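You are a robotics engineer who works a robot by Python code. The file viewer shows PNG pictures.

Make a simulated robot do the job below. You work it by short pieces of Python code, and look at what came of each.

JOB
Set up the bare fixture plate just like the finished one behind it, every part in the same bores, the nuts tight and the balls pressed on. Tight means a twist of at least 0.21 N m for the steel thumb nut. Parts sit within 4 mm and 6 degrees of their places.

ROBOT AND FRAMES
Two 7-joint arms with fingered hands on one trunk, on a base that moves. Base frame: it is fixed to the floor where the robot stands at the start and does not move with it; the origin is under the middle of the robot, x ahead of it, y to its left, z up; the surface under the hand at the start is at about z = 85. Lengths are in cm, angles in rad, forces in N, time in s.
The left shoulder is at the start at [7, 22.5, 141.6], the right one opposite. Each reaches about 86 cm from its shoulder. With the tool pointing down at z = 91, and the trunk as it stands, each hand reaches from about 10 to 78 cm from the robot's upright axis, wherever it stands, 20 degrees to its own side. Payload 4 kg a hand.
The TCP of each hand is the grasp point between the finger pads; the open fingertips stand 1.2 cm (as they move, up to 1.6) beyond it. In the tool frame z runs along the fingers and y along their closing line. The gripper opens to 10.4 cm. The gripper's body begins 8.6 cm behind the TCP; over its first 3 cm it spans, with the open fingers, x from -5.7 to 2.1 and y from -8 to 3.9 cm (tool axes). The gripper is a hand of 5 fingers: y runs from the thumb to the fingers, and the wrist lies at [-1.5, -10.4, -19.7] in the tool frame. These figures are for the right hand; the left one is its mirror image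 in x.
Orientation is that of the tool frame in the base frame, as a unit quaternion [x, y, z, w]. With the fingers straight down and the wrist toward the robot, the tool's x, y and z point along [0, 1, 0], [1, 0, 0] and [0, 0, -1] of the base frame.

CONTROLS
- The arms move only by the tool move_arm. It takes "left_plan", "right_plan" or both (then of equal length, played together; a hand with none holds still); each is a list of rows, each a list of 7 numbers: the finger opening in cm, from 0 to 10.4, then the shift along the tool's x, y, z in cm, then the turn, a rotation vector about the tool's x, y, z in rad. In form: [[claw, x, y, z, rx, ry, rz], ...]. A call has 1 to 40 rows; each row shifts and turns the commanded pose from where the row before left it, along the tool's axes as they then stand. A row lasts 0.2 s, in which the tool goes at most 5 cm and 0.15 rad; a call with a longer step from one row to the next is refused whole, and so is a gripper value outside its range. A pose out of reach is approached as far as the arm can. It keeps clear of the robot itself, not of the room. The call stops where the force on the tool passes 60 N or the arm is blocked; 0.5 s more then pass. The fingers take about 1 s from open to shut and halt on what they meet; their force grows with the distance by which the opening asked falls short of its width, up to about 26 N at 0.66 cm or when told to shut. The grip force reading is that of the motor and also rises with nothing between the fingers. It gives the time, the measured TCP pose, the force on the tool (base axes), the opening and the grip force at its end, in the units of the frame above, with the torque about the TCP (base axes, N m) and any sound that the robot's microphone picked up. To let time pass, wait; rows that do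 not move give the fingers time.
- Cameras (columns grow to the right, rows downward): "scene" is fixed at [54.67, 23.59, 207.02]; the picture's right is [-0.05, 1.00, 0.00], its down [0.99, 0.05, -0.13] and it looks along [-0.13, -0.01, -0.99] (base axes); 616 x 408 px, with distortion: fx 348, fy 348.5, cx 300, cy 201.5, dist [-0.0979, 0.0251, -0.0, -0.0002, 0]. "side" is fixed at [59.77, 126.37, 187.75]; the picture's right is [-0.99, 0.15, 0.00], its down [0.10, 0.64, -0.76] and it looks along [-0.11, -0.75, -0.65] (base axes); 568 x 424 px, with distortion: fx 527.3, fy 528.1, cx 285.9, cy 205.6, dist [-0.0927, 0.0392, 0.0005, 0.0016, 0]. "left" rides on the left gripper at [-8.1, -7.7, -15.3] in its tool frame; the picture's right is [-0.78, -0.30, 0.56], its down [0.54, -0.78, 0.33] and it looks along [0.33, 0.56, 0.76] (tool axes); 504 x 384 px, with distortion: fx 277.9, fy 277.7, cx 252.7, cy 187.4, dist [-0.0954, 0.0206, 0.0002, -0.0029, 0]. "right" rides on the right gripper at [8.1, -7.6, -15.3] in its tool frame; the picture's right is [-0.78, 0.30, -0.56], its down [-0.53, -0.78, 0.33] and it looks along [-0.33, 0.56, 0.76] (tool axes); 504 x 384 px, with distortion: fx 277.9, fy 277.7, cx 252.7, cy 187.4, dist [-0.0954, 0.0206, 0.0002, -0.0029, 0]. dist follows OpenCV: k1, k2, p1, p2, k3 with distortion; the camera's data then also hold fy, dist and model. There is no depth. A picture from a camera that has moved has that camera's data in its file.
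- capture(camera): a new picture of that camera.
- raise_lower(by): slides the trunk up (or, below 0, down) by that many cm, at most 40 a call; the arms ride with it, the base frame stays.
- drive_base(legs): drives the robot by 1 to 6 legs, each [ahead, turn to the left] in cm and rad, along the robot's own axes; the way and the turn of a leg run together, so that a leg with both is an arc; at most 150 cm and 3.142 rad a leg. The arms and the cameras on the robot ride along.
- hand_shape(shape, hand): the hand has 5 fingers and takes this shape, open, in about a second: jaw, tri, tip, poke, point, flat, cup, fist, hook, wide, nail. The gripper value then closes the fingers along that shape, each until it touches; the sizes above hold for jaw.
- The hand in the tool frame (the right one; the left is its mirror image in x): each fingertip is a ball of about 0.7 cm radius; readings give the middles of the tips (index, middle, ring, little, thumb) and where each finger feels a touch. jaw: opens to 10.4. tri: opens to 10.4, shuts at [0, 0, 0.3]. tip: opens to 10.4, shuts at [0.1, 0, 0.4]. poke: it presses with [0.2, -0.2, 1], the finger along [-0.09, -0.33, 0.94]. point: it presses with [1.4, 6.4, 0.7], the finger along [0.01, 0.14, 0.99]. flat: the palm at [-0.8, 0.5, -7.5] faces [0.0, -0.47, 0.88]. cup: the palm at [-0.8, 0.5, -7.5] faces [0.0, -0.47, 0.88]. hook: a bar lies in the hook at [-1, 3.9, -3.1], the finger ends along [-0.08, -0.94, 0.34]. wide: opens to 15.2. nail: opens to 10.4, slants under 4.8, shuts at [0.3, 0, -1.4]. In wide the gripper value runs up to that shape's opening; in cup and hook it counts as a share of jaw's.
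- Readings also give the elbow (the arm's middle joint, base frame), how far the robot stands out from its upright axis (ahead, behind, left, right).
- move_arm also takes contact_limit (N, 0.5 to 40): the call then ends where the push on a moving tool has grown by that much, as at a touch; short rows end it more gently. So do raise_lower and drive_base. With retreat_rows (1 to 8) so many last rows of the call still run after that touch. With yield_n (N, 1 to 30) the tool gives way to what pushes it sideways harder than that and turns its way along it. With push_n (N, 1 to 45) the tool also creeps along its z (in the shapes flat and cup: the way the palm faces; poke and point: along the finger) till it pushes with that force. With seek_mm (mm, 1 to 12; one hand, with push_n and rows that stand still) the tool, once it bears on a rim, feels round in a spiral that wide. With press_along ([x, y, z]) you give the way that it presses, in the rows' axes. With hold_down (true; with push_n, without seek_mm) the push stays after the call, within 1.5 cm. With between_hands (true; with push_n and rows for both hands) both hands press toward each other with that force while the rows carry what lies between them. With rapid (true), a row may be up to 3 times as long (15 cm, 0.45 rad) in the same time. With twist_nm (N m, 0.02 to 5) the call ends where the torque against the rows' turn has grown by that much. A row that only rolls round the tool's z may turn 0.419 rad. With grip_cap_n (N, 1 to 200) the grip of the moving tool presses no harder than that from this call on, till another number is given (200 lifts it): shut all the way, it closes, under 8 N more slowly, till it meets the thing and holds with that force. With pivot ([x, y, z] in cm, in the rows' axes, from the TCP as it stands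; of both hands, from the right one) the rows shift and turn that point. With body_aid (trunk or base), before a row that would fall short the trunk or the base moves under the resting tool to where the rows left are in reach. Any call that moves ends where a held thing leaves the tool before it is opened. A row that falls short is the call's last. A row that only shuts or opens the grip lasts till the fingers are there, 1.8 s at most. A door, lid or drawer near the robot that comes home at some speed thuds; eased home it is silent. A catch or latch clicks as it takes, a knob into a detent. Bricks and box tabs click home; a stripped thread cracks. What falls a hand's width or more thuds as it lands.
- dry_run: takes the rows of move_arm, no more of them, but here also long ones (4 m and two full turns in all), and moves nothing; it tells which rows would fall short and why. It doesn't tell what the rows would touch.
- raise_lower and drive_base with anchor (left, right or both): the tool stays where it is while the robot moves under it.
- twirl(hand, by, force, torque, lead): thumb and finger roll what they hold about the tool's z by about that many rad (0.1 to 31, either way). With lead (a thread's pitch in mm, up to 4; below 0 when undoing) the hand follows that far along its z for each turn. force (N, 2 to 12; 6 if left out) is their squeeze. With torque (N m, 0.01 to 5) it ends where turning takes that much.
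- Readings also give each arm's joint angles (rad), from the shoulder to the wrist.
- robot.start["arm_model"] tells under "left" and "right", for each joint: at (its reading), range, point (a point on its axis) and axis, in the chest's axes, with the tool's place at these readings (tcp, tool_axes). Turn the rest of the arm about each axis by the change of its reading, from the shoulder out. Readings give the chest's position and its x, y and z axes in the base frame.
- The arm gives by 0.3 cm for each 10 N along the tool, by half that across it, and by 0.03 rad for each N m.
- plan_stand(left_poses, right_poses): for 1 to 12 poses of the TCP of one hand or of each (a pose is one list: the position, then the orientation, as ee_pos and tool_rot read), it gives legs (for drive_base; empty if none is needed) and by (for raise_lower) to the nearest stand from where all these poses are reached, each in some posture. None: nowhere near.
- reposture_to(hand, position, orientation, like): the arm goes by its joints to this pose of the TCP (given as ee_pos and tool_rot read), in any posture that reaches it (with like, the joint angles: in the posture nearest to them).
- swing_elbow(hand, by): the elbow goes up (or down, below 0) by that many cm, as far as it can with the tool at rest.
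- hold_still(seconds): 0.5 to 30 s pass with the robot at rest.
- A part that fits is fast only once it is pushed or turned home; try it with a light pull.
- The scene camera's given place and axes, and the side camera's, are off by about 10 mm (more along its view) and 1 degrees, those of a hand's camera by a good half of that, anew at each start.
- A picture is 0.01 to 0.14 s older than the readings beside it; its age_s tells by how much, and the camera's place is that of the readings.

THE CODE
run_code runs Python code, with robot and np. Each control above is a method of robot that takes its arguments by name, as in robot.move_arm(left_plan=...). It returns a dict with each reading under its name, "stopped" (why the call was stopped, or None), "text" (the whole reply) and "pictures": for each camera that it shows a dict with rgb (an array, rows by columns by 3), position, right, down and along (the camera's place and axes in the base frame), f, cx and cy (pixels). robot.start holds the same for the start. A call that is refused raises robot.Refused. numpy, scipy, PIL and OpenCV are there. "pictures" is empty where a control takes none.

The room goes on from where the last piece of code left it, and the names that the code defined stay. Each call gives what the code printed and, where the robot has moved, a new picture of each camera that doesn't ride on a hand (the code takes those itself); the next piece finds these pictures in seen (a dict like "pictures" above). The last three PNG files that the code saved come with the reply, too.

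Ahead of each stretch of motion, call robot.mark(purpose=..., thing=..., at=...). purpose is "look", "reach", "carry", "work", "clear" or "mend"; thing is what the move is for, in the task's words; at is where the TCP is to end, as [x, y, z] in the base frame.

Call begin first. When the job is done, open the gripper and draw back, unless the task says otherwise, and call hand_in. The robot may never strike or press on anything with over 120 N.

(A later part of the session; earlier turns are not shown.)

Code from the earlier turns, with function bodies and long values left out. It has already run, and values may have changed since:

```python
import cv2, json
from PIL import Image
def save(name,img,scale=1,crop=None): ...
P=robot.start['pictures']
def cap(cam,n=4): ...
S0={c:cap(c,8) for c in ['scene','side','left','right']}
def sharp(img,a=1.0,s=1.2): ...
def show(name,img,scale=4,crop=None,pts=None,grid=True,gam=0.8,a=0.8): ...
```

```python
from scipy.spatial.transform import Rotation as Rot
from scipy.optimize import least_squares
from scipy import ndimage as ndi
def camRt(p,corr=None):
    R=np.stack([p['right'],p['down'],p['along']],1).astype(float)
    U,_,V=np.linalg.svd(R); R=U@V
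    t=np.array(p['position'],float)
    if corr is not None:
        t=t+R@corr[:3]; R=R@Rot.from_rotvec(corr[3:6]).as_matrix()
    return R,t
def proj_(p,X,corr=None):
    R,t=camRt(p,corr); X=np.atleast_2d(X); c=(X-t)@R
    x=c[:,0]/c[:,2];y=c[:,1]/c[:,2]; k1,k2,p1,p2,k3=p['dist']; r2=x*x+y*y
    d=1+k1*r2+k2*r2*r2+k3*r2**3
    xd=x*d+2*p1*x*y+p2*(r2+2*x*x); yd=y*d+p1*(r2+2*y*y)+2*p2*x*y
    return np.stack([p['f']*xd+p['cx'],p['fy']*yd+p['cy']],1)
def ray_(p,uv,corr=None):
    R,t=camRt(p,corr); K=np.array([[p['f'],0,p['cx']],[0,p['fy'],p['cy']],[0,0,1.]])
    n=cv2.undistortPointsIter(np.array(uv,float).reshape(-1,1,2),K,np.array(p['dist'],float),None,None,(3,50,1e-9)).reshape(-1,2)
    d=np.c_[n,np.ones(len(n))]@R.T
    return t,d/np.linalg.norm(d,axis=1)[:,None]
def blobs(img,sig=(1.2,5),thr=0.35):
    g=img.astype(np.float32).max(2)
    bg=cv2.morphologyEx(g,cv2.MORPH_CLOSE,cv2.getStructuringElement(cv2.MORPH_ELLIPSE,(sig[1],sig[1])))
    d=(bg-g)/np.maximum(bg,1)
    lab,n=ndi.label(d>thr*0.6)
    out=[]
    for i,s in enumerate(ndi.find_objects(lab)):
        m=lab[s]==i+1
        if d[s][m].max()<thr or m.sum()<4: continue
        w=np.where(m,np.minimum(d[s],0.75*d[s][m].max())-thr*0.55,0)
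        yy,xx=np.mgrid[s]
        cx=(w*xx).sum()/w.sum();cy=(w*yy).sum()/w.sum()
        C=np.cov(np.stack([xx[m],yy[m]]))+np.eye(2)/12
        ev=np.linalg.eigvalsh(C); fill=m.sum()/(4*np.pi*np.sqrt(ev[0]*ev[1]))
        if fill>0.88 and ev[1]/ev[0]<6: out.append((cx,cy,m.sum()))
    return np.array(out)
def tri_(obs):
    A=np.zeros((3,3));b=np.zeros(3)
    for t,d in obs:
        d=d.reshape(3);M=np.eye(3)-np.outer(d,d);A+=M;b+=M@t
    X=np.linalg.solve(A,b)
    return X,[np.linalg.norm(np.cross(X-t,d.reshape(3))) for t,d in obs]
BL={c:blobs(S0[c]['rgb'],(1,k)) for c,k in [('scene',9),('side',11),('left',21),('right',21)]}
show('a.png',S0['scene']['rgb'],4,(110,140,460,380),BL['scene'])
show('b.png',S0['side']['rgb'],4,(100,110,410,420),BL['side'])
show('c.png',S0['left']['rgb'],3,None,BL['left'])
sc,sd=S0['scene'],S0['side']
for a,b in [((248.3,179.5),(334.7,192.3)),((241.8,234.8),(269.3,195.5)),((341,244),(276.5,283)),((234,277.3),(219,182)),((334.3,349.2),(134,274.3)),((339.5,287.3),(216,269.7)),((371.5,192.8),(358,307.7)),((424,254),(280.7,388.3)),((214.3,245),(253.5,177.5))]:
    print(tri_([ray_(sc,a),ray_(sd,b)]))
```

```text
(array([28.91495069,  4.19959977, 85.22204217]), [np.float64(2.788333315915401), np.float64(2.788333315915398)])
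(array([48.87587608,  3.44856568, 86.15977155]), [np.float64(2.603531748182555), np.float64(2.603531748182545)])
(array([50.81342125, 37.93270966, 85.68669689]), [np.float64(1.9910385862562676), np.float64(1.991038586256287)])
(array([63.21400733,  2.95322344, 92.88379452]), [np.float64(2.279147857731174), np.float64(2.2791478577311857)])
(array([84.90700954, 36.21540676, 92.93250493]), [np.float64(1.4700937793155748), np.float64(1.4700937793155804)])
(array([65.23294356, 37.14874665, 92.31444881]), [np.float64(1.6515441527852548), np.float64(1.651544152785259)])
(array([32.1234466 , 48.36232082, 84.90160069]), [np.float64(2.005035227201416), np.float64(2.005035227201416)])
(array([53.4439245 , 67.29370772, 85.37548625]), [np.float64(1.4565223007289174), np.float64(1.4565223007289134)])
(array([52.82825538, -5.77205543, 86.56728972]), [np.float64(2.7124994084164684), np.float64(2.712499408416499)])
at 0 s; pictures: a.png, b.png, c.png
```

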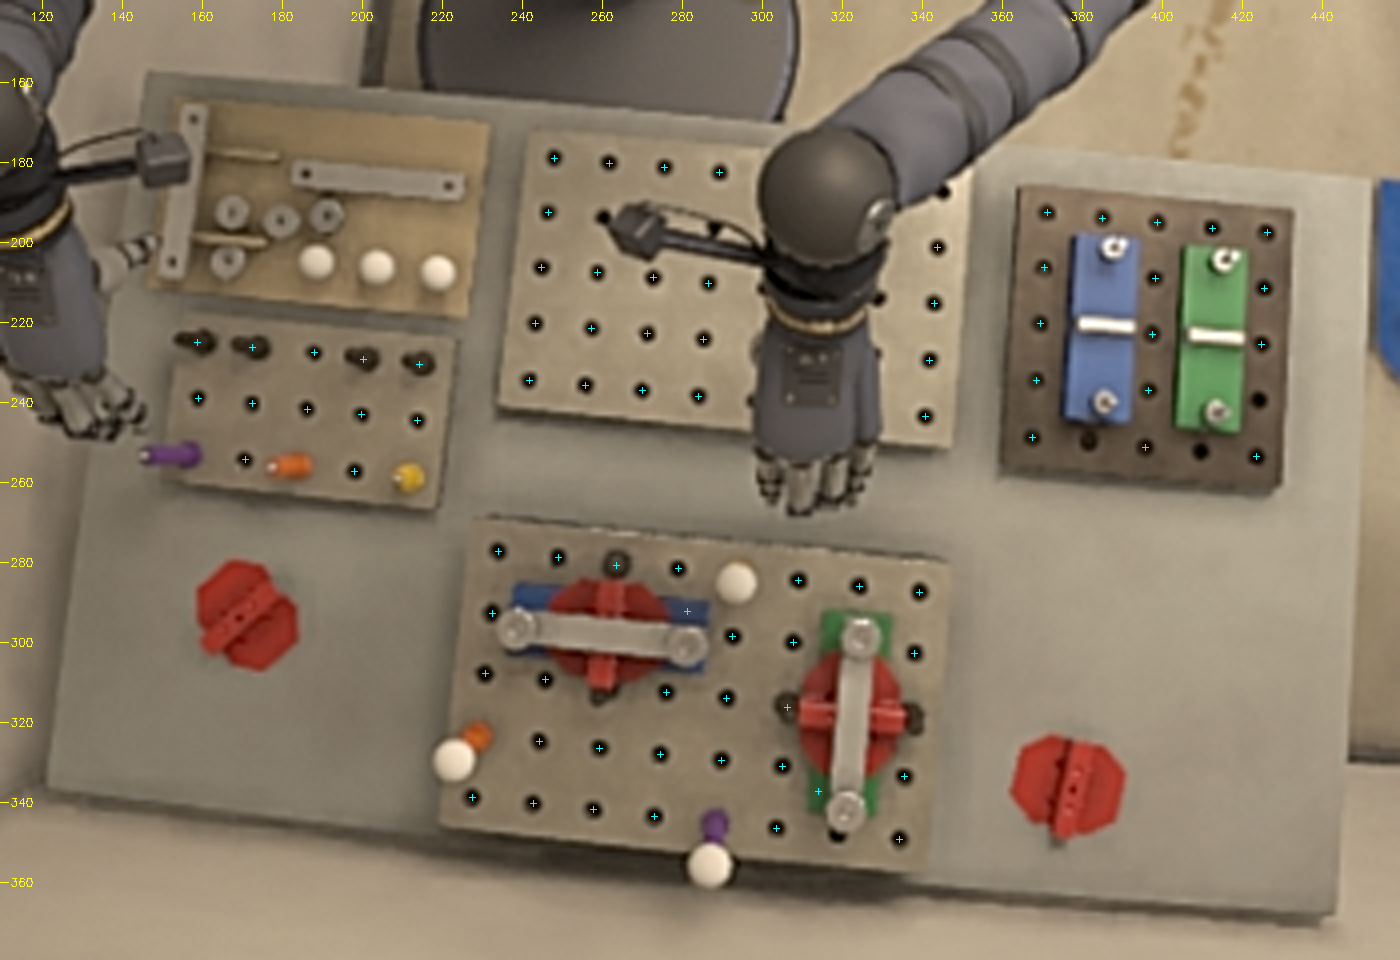

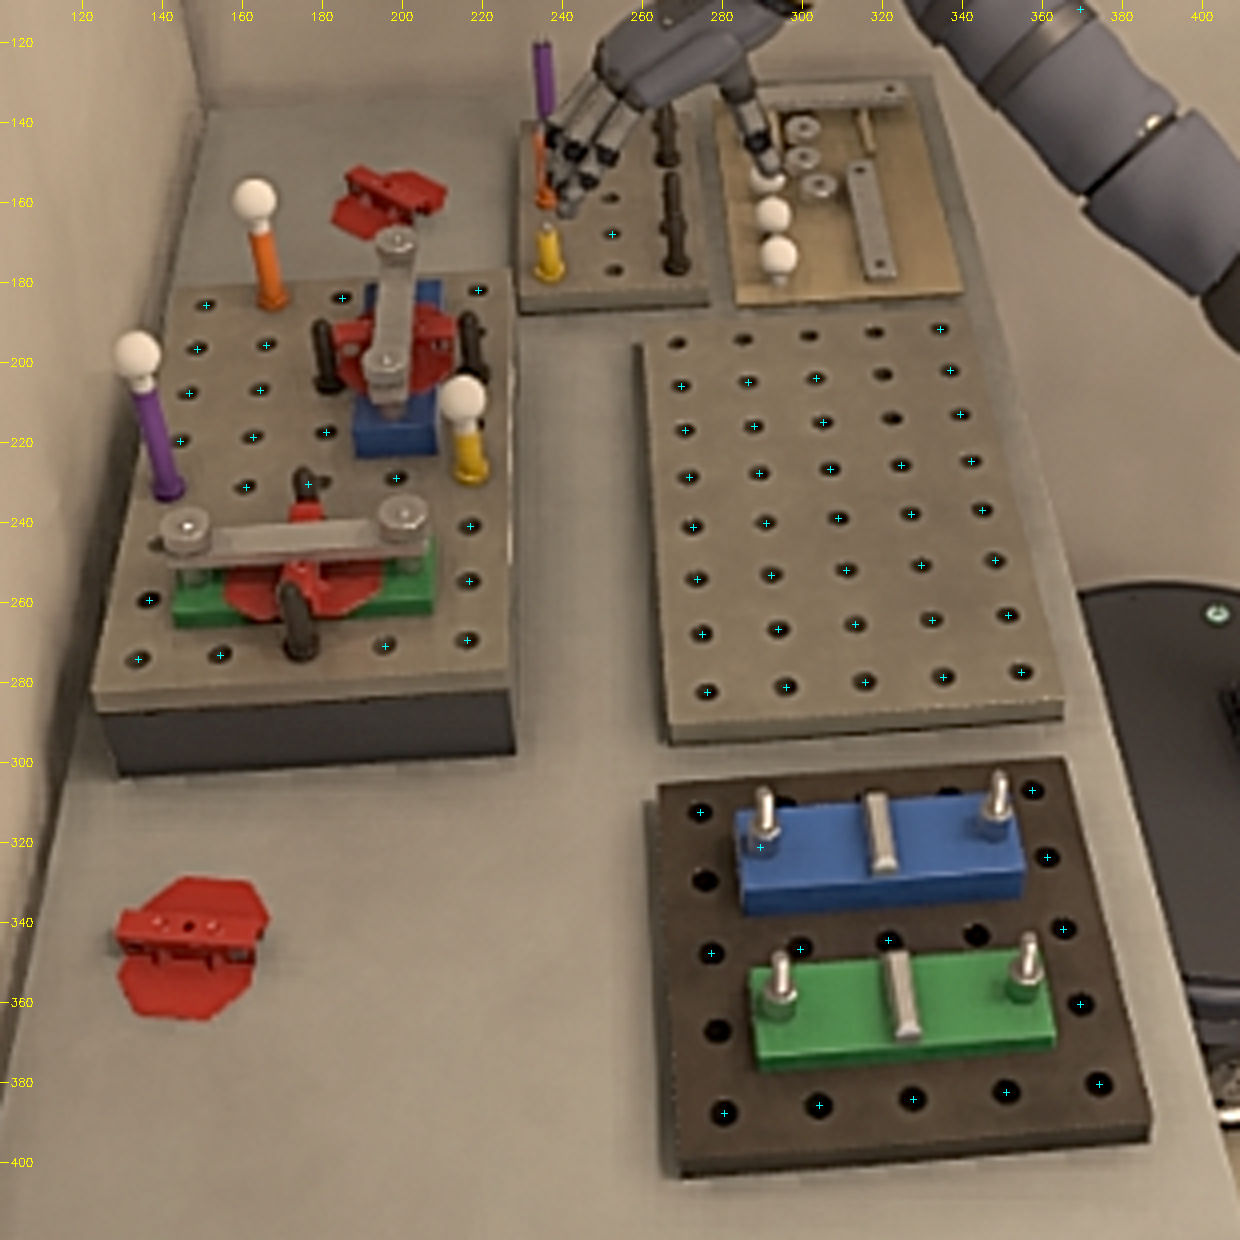

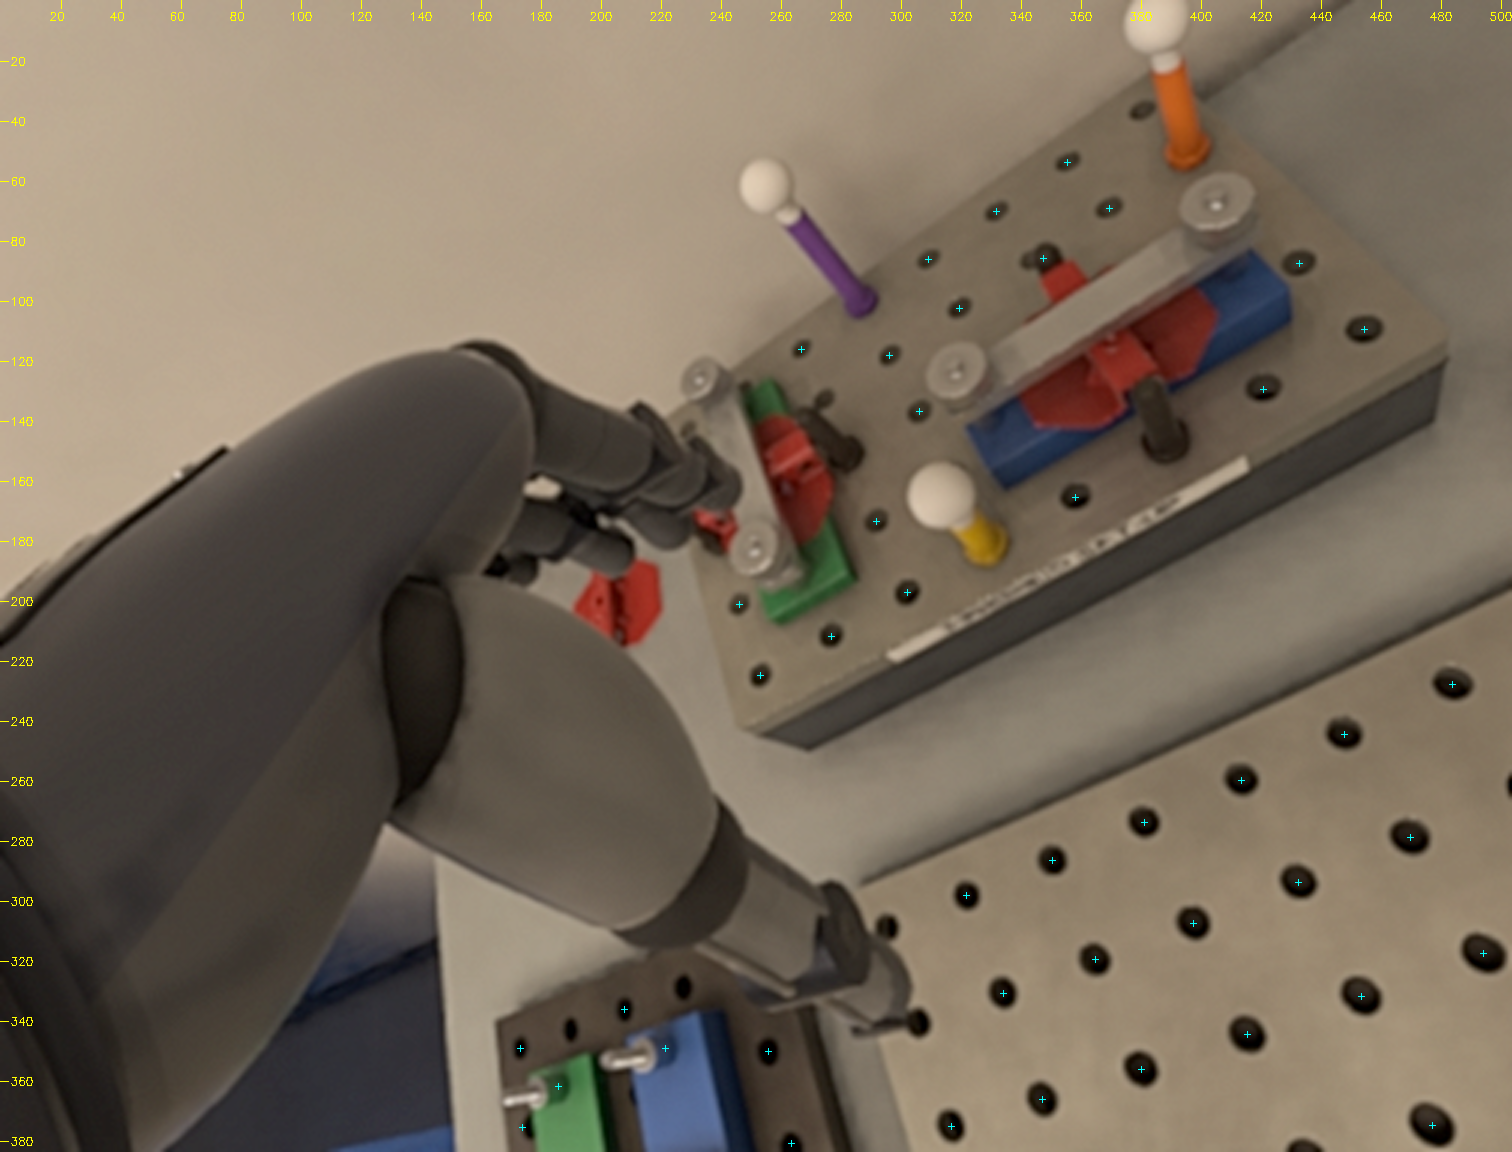

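```python
DIM={'B':(5,8),'F':(5,8),'L':(5,5),'R':(3,5)}
PL={'B':np.array([30,3.5,86.5,0.03]),'F':np.array([64,2.5,92.5,0.03]),'L':np.array([32,48,86.5,0.03]),'R':np.array([47,-26,86.5,0.03])}
PITCH=5.0
def hole(pl,i,j,dz=0,PLx=None,pitch=None):
    q=(PLx or PL)[pl]; p=pitch or PITCH; c,s=np.cos(q[3]),np.sin(q[3])
    return np.array([q[0]+p*(c*i-s*j),q[1]+p*(s*i+c*j),q[2]+dz])
init={'scene':[('B',0,0,248.3,179.5),('B',4,0,241.8,234.8),('B',4,7,341,244),('B',1,7,344,201.5),('F',0,0,234,277.3),('F',4,7,334.3,349.2),('F',0,7,339.5,287.3),('F',4,0,227.7,339),('L',0,0,371.5,192.8),('L',4,4,424,254),('L',0,4,426.5,198),('R',1,4,214.3,245),('R',1,0,159,239.3),('R',2,3,198.3,257.5),('R',0,2,188.3,227.8)],
'side':[('B',0,0,334.7,192.3),('B',4,0,269.3,195.5),('B',4,7,276.5,283),('B',0,7,355,278),('F',0,0,219,182),('F',4,7,134,274.3),('F',0,7,216,269.7),('F',4,0,151,186),('L',0,0,358,307.7),('L',4,4,280.7,388.3),('L',0,4,374.5,380.7),('R',1,4,253.5,177.5)],
'left':[('F',0,0,454.3,109.3),('F',0,7,253,224.5),('F',4,1,355.5,53.5),('F',4,5,266.7,116),('B',4,7,295.5,309),('B',4,1,484,227.7),('B',2,7,317,375),('L',4,4,173,349),('L',3,0,256,350)],
'right':[('F',0,0,82,114.7),('F',0,1,52.3,93.7),('F',4,0,154,53),('F',2,0,122.5,80),('R',1,4,91,213),('R',1,0,196,276),('R',2,3,136.5,206),('R',0,2,128.7,274.5),('B',4,0,10,201)]}
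CN=['scene','side','left','right']
COR={c:np.zeros(6) for c in CN}
VIEWS=[dict(cam=c,p=S0[c],obs=init[c],d=np.zeros(6)) for c in CN]
def unpack(x):
    PLx={k:x[4*n:4*n+4] for n,k in enumerate('BFLR')}
    C={c:x[17+6*n:23+6*n] for n,c in enumerate(CN)}
    return PLx,x[16],C
def BA(fixpitch=None,verbose=True,extra=None):
    global PL,PITCH,COR
    hv=[v for v in VIEWS if v['cam'] in('left','right')]
    x0=np.r_[np.concatenate([PL[k] for k in 'BFLR']),PITCH,np.concatenate([COR[c] for c in CN]),np.concatenate([v['d'] for v in hv])]
    def f(x,ret=False):
        PLx,p,C=unpack(x); r=[];rr=[];k=41
        for v in VIEWS:
            d=0
            if v['cam'] in('left','right'):
                d=x[k:k+6];k+=6; r.append(d/np.array([.04,.04,.04,.002,.002,.002]))
            o=v['obs']
            if len(o)==0: rr.append(np.zeros((1,2))); continue
            X=np.array([hole(a,i,j,0,PLx,p) for a,i,j,_,_ in o]); e=proj_(v['p'],X,C[v['cam']]+d)-np.array([q[3:] for q in o])
            rr.append(e); r.append(e.ravel()/0.3)
        if ret: return rr
        for c in CN:
            s=np.array([.7,.7,1.2,.015,.015,.015])*(0.5 if c in('left','right') else 1); r.append(C[c]/s)
        if fixpitch: r.append([(p-fixpitch)/1e-4])
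        if extra: r.append(extra(PLx,p,C))
        return np.concatenate(r)
    s=least_squares(f,x0,loss='soft_l1',f_scale=2,x_scale='jac')
    PL,PITCH,COR=unpack(s.x)
    for n,v in enumerate(hv): v['d']=s.x[41+6*n:47+6*n]
    if verbose:
        sd=np.sqrt(np.diag(np.linalg.inv(s.jac.T@s.jac)))
        for n,k in enumerate('BFLR'): print(k,PL[k].round(3),sd[4*n:4*n+4].round(3))
        print('pitch',PITCH,sd[16])
        for c in CN: print(c,COR[c].round(4))
        print([(v['cam'],len(e),round(float(np.sqrt((e**2).mean())),2)) for v,e in zip(VIEWS,f(s.x,True))])
def vcorr(v): return COR[v['cam']]+v['d']
def match(v,bl,tol=1.0,skip=()):
    o=[]
    if len(bl)==0: return o
    for pl,(a,b) in DIM.items():
        for i in range(a):
            for j in range(b):
                if (pl,i,j) in skip: continue
                R,t=camRt(v['p'],vcorr(v)); X=hole(pl,i,j); c=(X-t)@R
                if c[2]<3 or np.hypot(c[0],c[1])/c[2]>1.4: continue
                u=proj_(v['p'],X,vcorr(v))[0]; d=np.hypot(*(bl[:,:2]-u).T); k=d.argmin()
                if d[k]<tol: o.append((pl,i,j,bl[k,0],bl[k,1]))
    return o
BA()
OCC={('F',0,2),('F',2,2),('F',2,5),('F',2,7),('F',0,4),('F',4,4),('F',3,0),('F',1,1),('F',1,2),('F',1,3),('F',1,6),('F',2,6),('F',3,6),('R',0,0),('R',0,1),('R',0,3),('R',0,4),('R',2,0),('R',2,2),('R',2,4)}|{('L',i,j) for i in(1,2,3) for j in (1,3)}
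for v in VIEWS: v['obs']=match(v,BL[v['cam']],1.3,OCC)
BA()
```

```text
B [ 3.0236e+01  3.5470e+00  8.7917e+01 -4.9000e-02] [0.334 0.314 0.584 0.004]
F [ 6.4321e+01  1.8760e+00  9.3892e+01 -4.9000e-02] [0.392 0.307 0.539 0.004]
L [ 3.3413e+01  4.7476e+01  8.7994e+01 -4.9000e-02] [0.338 0.453 0.581 0.005]
R [ 4.8039e+01 -2.6508e+01  8.8013e+01 -5.0000e-02] [0.378 0.467 0.594 0.005]
pitch 4.943052216820887 0.04748935112382272
scene [ 0.2026 -0.2046 -2.1728  0.0107 -0.0047  0.0114]
side [-0.265  -0.0891  1.929   0.0113 -0.0225 -0.0111]
left [-4.990e-02  2.388e-01  8.731e-01  3.500e-03  3.500e-03 -8.000e-04]
right [ 0.2323  0.0266 -0.1593  0.0044  0.0018 -0.0006]
[('scene', 15, 0.17), ('side', 12, 0.17), ('left', 9, 0.16), ('right', 9, 0.14)]
B [ 3.0267e+01  3.6450e+00  8.7827e+01 -5.0000e-02] [0.315 0.287 0.561 0.004]
F [ 6.4364e+01  1.9760e+00  9.3753e+01 -4.9000e-02] [0.375 0.284 0.52  0.004]
L [ 3.3453e+01  4.7595e+01  8.7870e+01 -5.0000e-02] [0.318 0.419 0.56  0.004]
R [ 4.8039e+01 -2.6419e+01  8.7871e+01 -5.1000e-02] [0.363 0.432 0.567 0.005]
pitch 4.944696824410141 0.04406763131114064
scene [ 0.1271 -0.4741 -2.0604  0.0075 -0.0029  0.0117]
side [-0.3511 -0.1975  1.6532  0.0091 -0.0217 -0.0099]
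left [-5.4500e-02  2.8430e-01  1.0275e+00  3.3000e-03  3.5000e-03 -1.0000e-03]
right [ 0.2492 -0.016  -0.0613  0.0036  0.0003 -0.001 ]
[('scene', 71, 0.06), ('side', 67, 0.08), ('left', 38, 0.08), ('right', 18, 0.07)]
at 0 s; pictures: none, as the robot has not moved
```

```python
np.set_printoptions(suppress=True,precision=3,linewidth=160)
BA(5.0)
V0={v['cam']:v for v in VIEWS}
def proj(v,X): return proj_(v['p'],X,vcorr(v))
def ray(v,uv): return ray_(v['p'],uv,vcorr(v))
def tri(*a): return tri_([ray(v,uv) for v,uv in a])
def onz(v,uv,z):
    t,d=ray(v,uv); return (t+d*((z-t[2])/d[:,2])[:,None]).squeeze()
def loc(X,pl='B'):
    q=PL[pl]; c,s=np.cos(q[3]),np.sin(q[3]); d=np.array(X)-q[:3]
    return np.stack([c*d[...,0]+s*d[...,1],-s*d[...,0]+c*d[...,1],d[...,2]],-1)
def wor(x,pl='B'):
    q=PL[pl]; c,s=np.cos(q[3]),np.sin(q[3]); x=np.array(x,float)
    return np.stack([c*x[...,0]-s*x[...,1],s*x[...,0]+c*x[...,1],x[...,2]],-1)+q[:3]
for k in 'FLR': print(k,loc(PL[k][:3]))
show('a.png',S0['side']['rgb'],10,(255,295,395,410))
show('b.png',S0['scene']['rgb'],12,(135,150,240,275))
show('c.png',S0['right']['rgb'],6,(0,150,250,384))
```

```text
B [30.165  3.53  87.272 -0.049] [0.307 0.283 0.356 0.004]
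F [64.642  1.853 93.265 -0.049] [0.306 0.276 0.355 0.004]
L [33.374 47.971 87.32  -0.049] [0.313 0.284 0.358 0.004]
R [ 48.143 -26.86   87.32   -0.051] [0.358 0.275 0.368 0.005]
pitch 4.999999676669356 9.999987643544791e-05
scene [ 0.21  -0.437 -2.872  0.007 -0.003  0.011]
side [-0.354  0.182  0.336  0.009 -0.022 -0.01 ]
left [-0.068  0.284  1.112  0.003  0.003 -0.001]
right [ 0.395  0.104  0.044  0.004  0.001 -0.001]
[('scene', 71, 0.06), ('side', 67, 0.08), ('left', 38, 0.08), ('right', 18, 0.08)]
F [34.517  0.029  5.993]
L [ 1.007 44.545  0.048]
R [ 19.458 -29.464   0.048]
at 0 s; pictures: a.png, b.png, c.png
```

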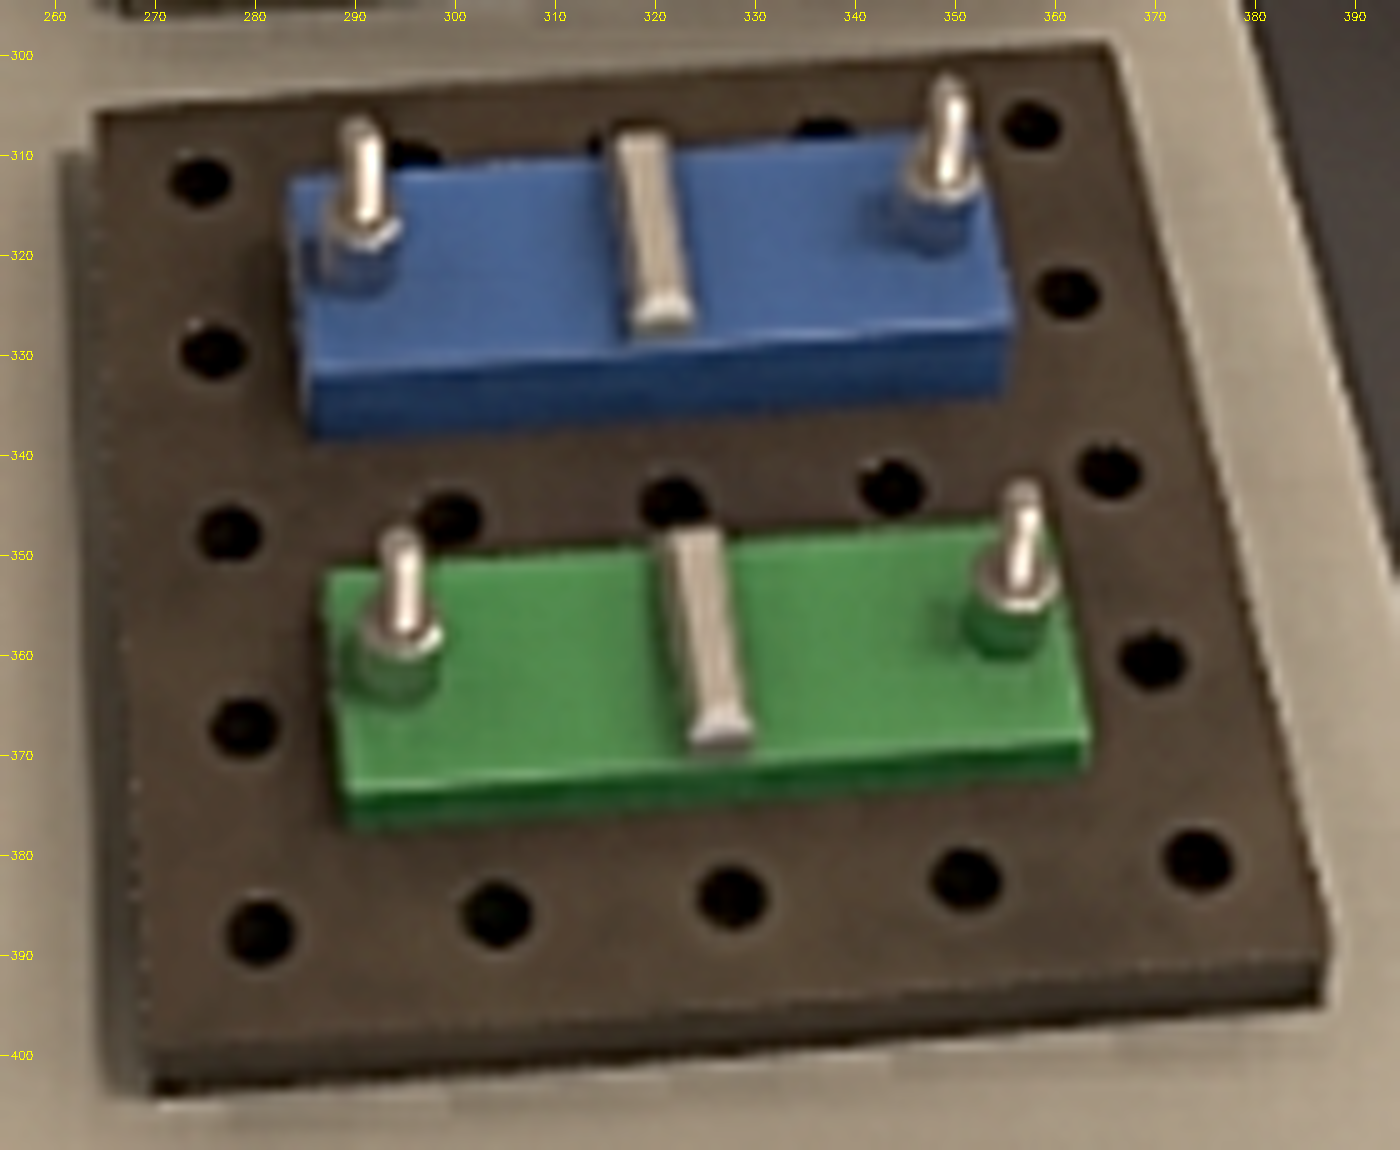

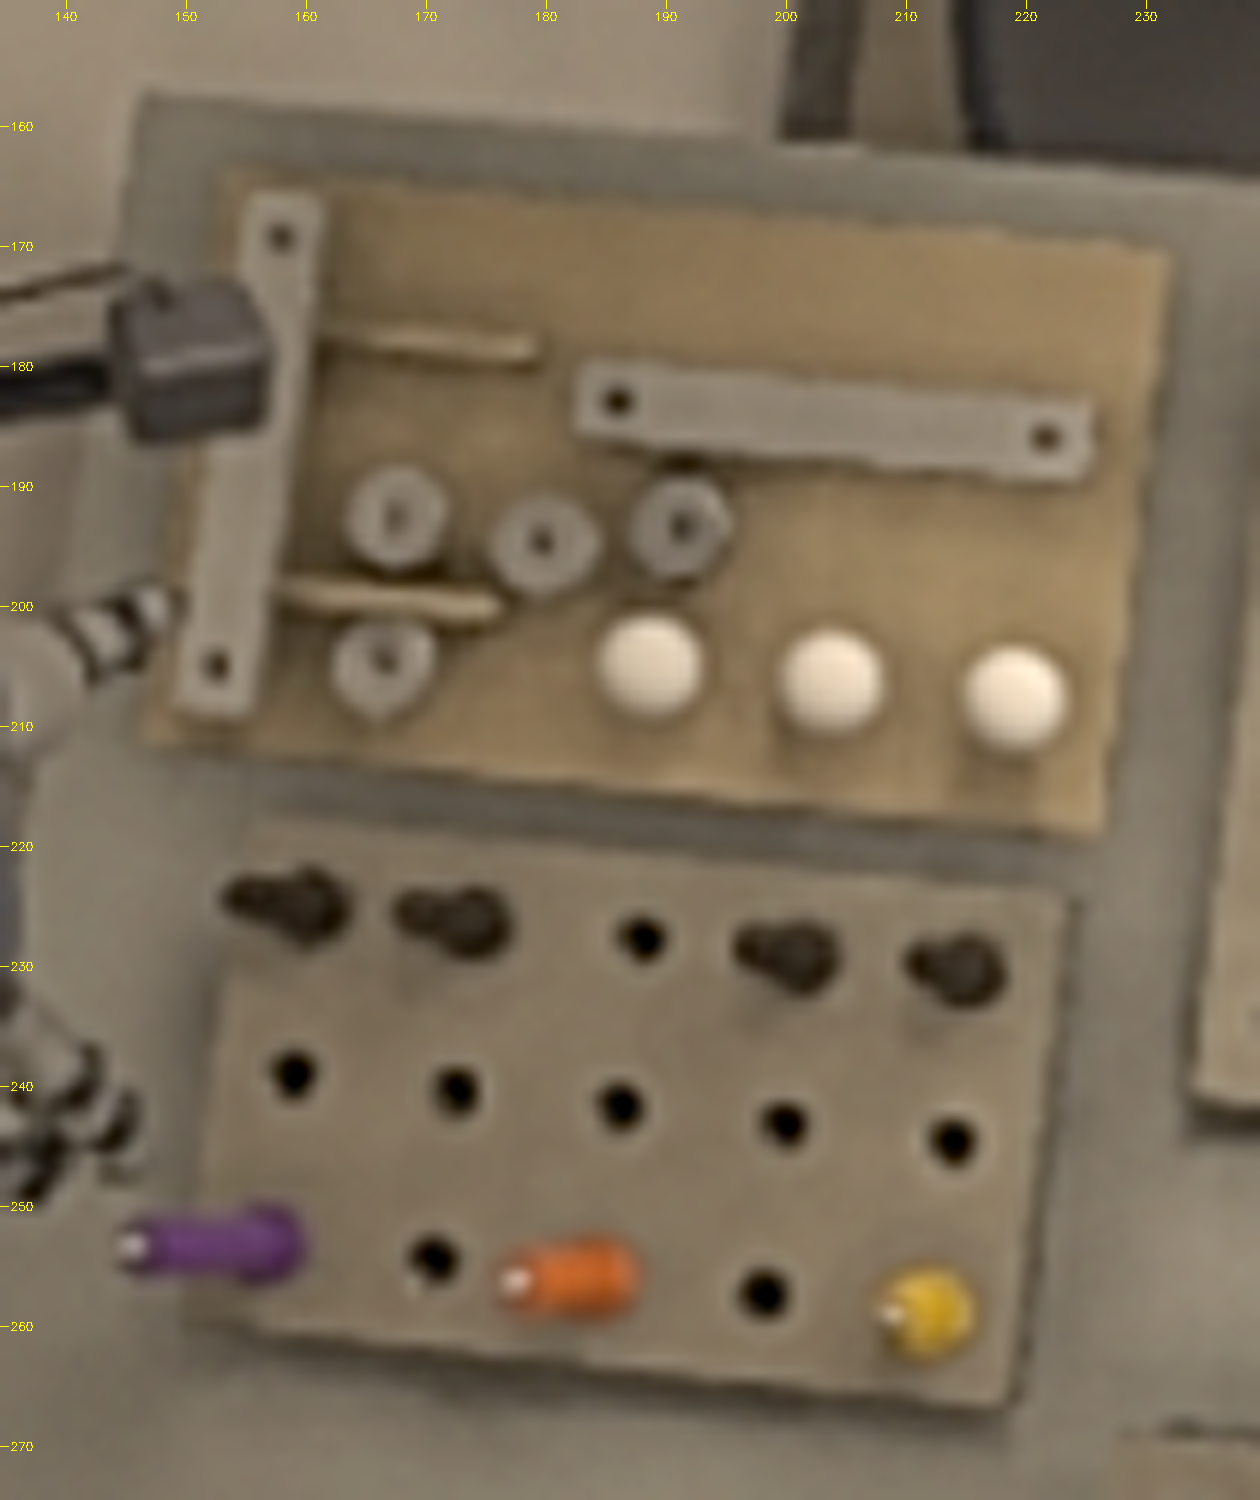

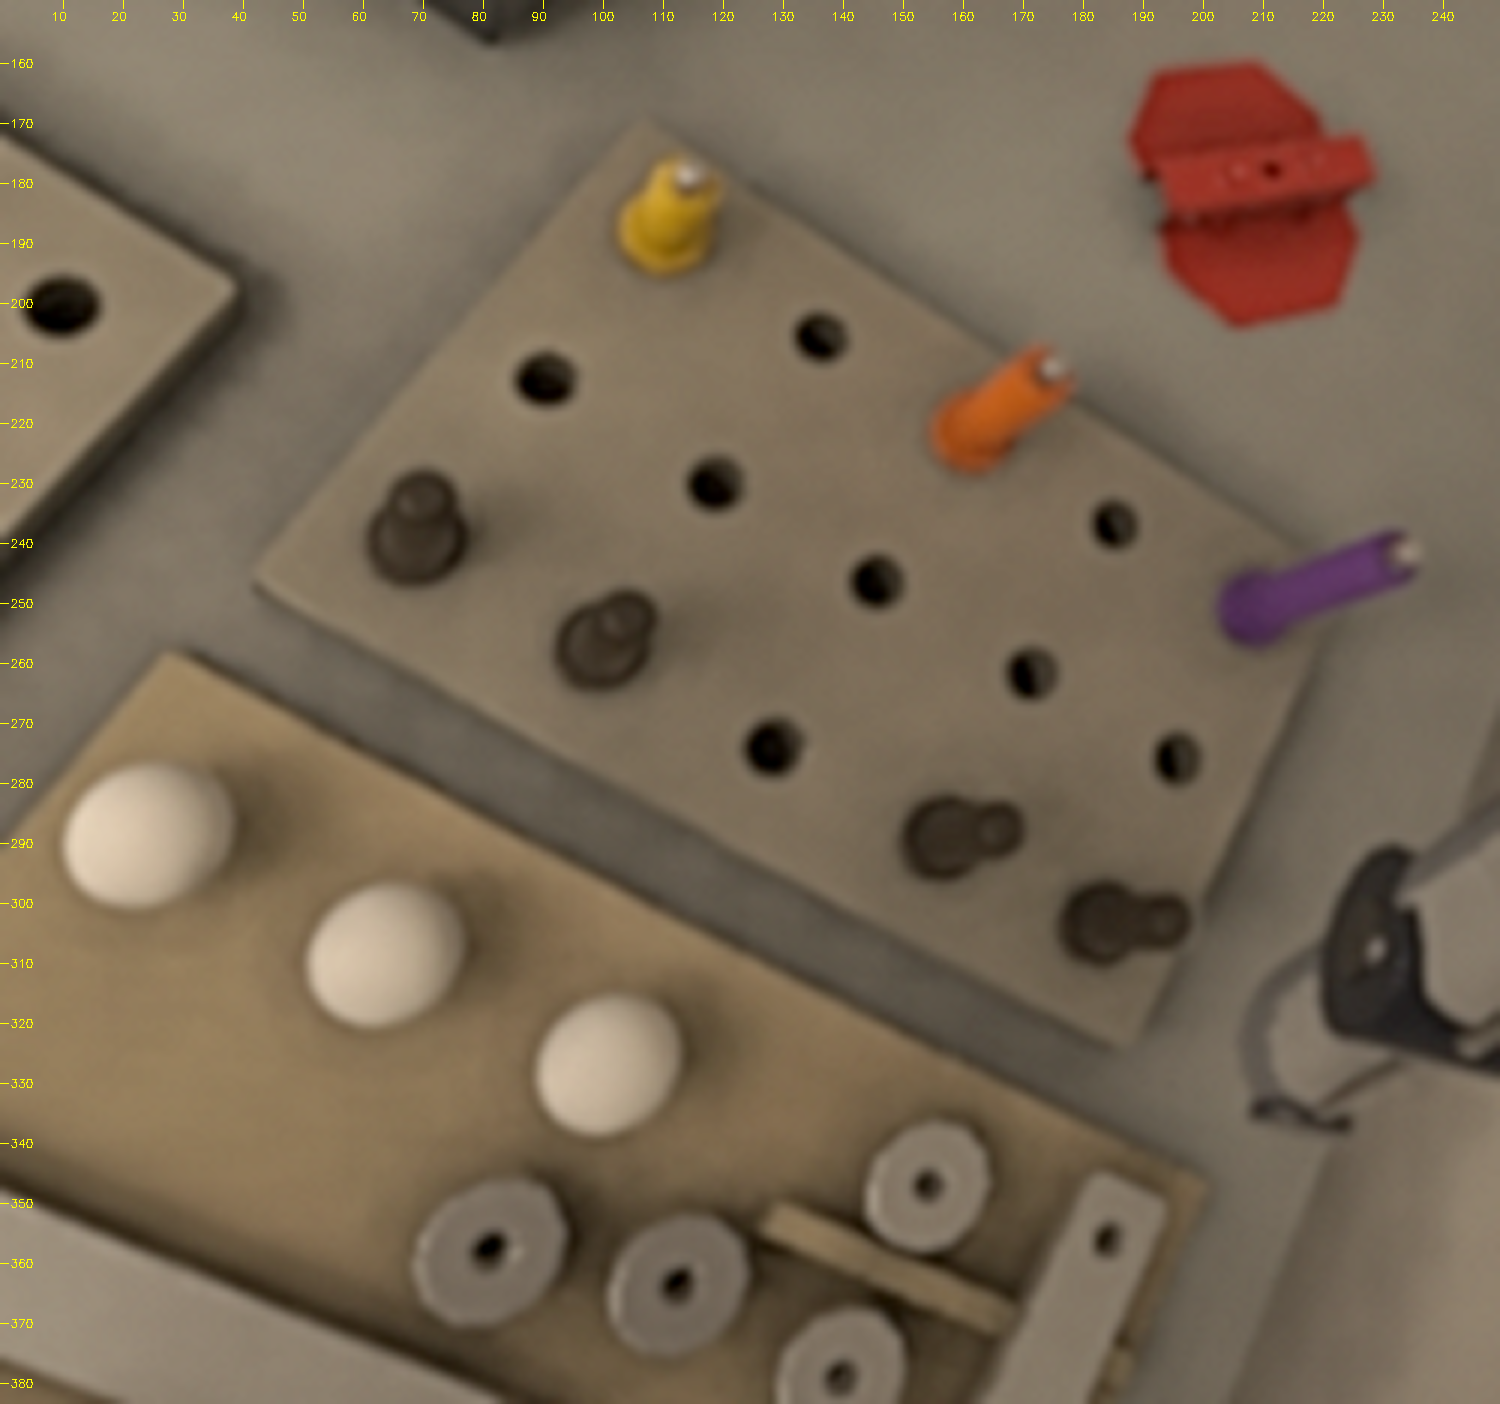

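```python
sc,sd,lf,rt=[V0[c] for c in CN]
def T(name,pl,*a):
    X,e=tri(*a); print(name,loc(X,pl).round(2),'w',X.round(2),np.round(e,2)); return X
def height(v,uv,xy,pl):
    # point on vertical through xy (local) nearest to ray
    t,d=ray(v,uv); d=d[0]; o=wor([xy[0],xy[1],0],pl)
    A=np.stack([d,-np.array([0,0,1.])],1); s=np.linalg.lstsq(A,o-t,rcond=None)[0]
    return round(s[1],2),round(np.linalg.norm(t+s[0]*d-o-[0,0,s[1]]),2)
T('F nut b1','F',(sc,(239,297)),(sd,(199,169.3)),(lf,(405,68)),(rt,(90,49)))
T('F nut b2','F',(sc,(281.3,301.2)),(sd,(196.2,199.5)),(lf,(318.3,124)))
T('F nut g1','F',(sc,(325,299)),(sd,(200.7,238)),(lf,(251.2,183.5)))
T('F nut g2','F',(sc,(321.2,342.5)),(sd,(146.5,241)),(lf,(232.7,126.3)))
T('F ball y','F',(sc,(293.8,285.3)),(sd,(215.3,209)),(lf,(313.2,164.5)))
T('F ball o','F',(sc,(223.3,329.7)),(sd,(163.3,159.5)),(rt,(153,26.7)))
T('F ball p','F',(sc,(287,356)),(sd,(134.2,198)),(lf,(254.5,61.2)))
T('ball1','B',(sc,(219,207.6)),(sd,(294.6,173.7)),(rt,(24.3,288.7)))
T('ball2','B',(sc,(203.8,206.2)),(sd,(293.2,163.3)),(rt,(63.8,308.6)))
T('ball3','B',(sc,(188.7,204.8)),(rt,(101,326.8)))
T('nut1','B',(sc,(191.5,193.4)),(sd,(304.5,155.7)),(rt,(81,357.4)))
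T('nut2','B',(sc,(179.8,194.7)),(sd,(300.5,148.8)),(rt,(112.3,363.5)))
T('nut3','B',(sc,(167.5,192.5)),(sd,(300.5,141.3)),(rt,(139.5,379)))
T('nut4','B',(sc,(166.5,204.7)),(rt,(154,347)))
T('strapA h1','B',(sc,(186,182.9)),(sd,(314.7,152)))
T('strapA h2','B',(sc,(221.6,186)),(sd,(319.7,175.5)))
T('strapB h1','B',(sc,(158,169.2)),(sd,(322,131.8)))
T('strapB h2','B',(sc,(152.7,205)),(rt,(184,356)))
T('y tip','R',(sc,(208.8,259)),(rt,(114.3,178.7)),(sd,(236.3,166)))
T('o tip','R',(sc,(177.5,256.2)),(rt,(175,210.8)))
T('p tip','R',(sc,(145.5,253.2)),(rt,(234.3,241.6)),(sd,(235,119.7)))
print('pin top',height(rt,(70.2,233),(0,20),'R'),height(rt,(193.5,303),(0,0),'R'),height(sc,(155,224.3),(0,0),'R'))
print('Fpin top',height(lf,(348.3,85),(10,10),'F'),height(sd,(180,190.7),(10,10),'F'),height(sd,(216.7,188.7),(0,10),'F'),height(sd,(175.2,228.2),(10,25),'F'),height(sd,(172,257),(10,35),'F'))
show('a.png',S0['scene']['rgb'],12,(350,175,445,275))
show('b.png',S0['side']['rgb'],18,(120,320,175,372))
show('c.png',S0['scene']['rgb'],18,(352,315,402,360))
```

```text
F nut b1 [4.98 3.44 7.42] w [ 69.78   5.04 100.69] [0.14 0.11 0.08 0.07]
F nut b2 [ 5.02 16.63  7.36] w [ 70.47  18.21 100.62] [0.08 0.04 0.05]
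F nut g1 [ 3.33 30.05  6.15] w [69.44 31.7  99.42] [0.04 0.04 0.05]
F nut g2 [16.56 30.04  6.19] w [82.65 31.04 99.45] [0.09 0.06 0.04]
F ball y [ 0.   19.99  6.65] w [65.63 21.82 99.91] [0.05 0.01 0.05]
F ball o [14.98  0.09  9.17] w [ 79.61   1.21 102.43] [0.03 0.02 0.01]
F ball p [19.93 20.02 11.75] w [ 85.53  20.87 105.02] [0.1  0.1  0.01]
ball1 [11.41 -8.98  0.95] w [41.12 -6.   88.22] [0.05 0.02 0.06]
ball2 [ 11.4  -14.46   1.06] w [ 40.84 -11.48  88.33] [0.03 0.04 0.07]
ball3 [ 11.44 -19.89   1.4 ] w [ 40.61 -16.9   88.67] [0.03 0.03]
nut1 [  7.11 -19.91  -0.  ] w [ 36.28 -16.71  87.27] [0.05 0.01 0.05]
nut2 [  7.97 -24.11   0.  ] w [ 36.93 -20.95  87.28] [0.04 0.05 0.02]
nut3 [  7.53 -28.76  -0.03] w [ 36.26 -25.57  87.24] [0.05 0.03 0.06]
nut4 [ 12.01 -28.42   0.26] w [ 40.75 -25.45  87.53] [0. 0.]
strapA h1 [  3.33 -22.66  -0.6 ] w [ 32.38 -19.27  86.68] [0. 0.]
strapA h2 [ 3.32 -9.42 -0.62] w [33.01 -6.05 86.65] [0.01 0.01]
strapB h1 [ -0.59 -33.47   0.44] w [ 27.93 -29.87  87.71] [0.06 0.06]
strapB h2 [ 12.59 -33.5    0.32] w [ 41.08 -30.55  87.59] [0. 0.]
y tip [ 9.96 20.04  4.68] w [59.11 -7.35 92.  ] [0.04 0.01 0.04]
o tip [ 9.96 10.06  7.28] w [ 58.6  -17.31  94.6 ] [0.01 0.01]
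p tip [10.09 -0.1   9.31] w [ 58.22 -27.48  96.63] [0.09 0.12 0.07]
pin top (np.float64(5.12), np.float64(0.05)) (np.float64(4.86), np.float64(0.05)) (np.float64(5.22), np.float64(0.12))
Fpin top (np.float64(5.07), np.float64(0.01)) (np.float64(5.43), np.float64(0.03)) (np.float64(5.43), np.float64(0.03)) (np.float64(5.33), np.float64(0.06)) (np.float64(5.24), np.float64(0.02))
at 0 s; pictures: a.png, b.png, c.png
```

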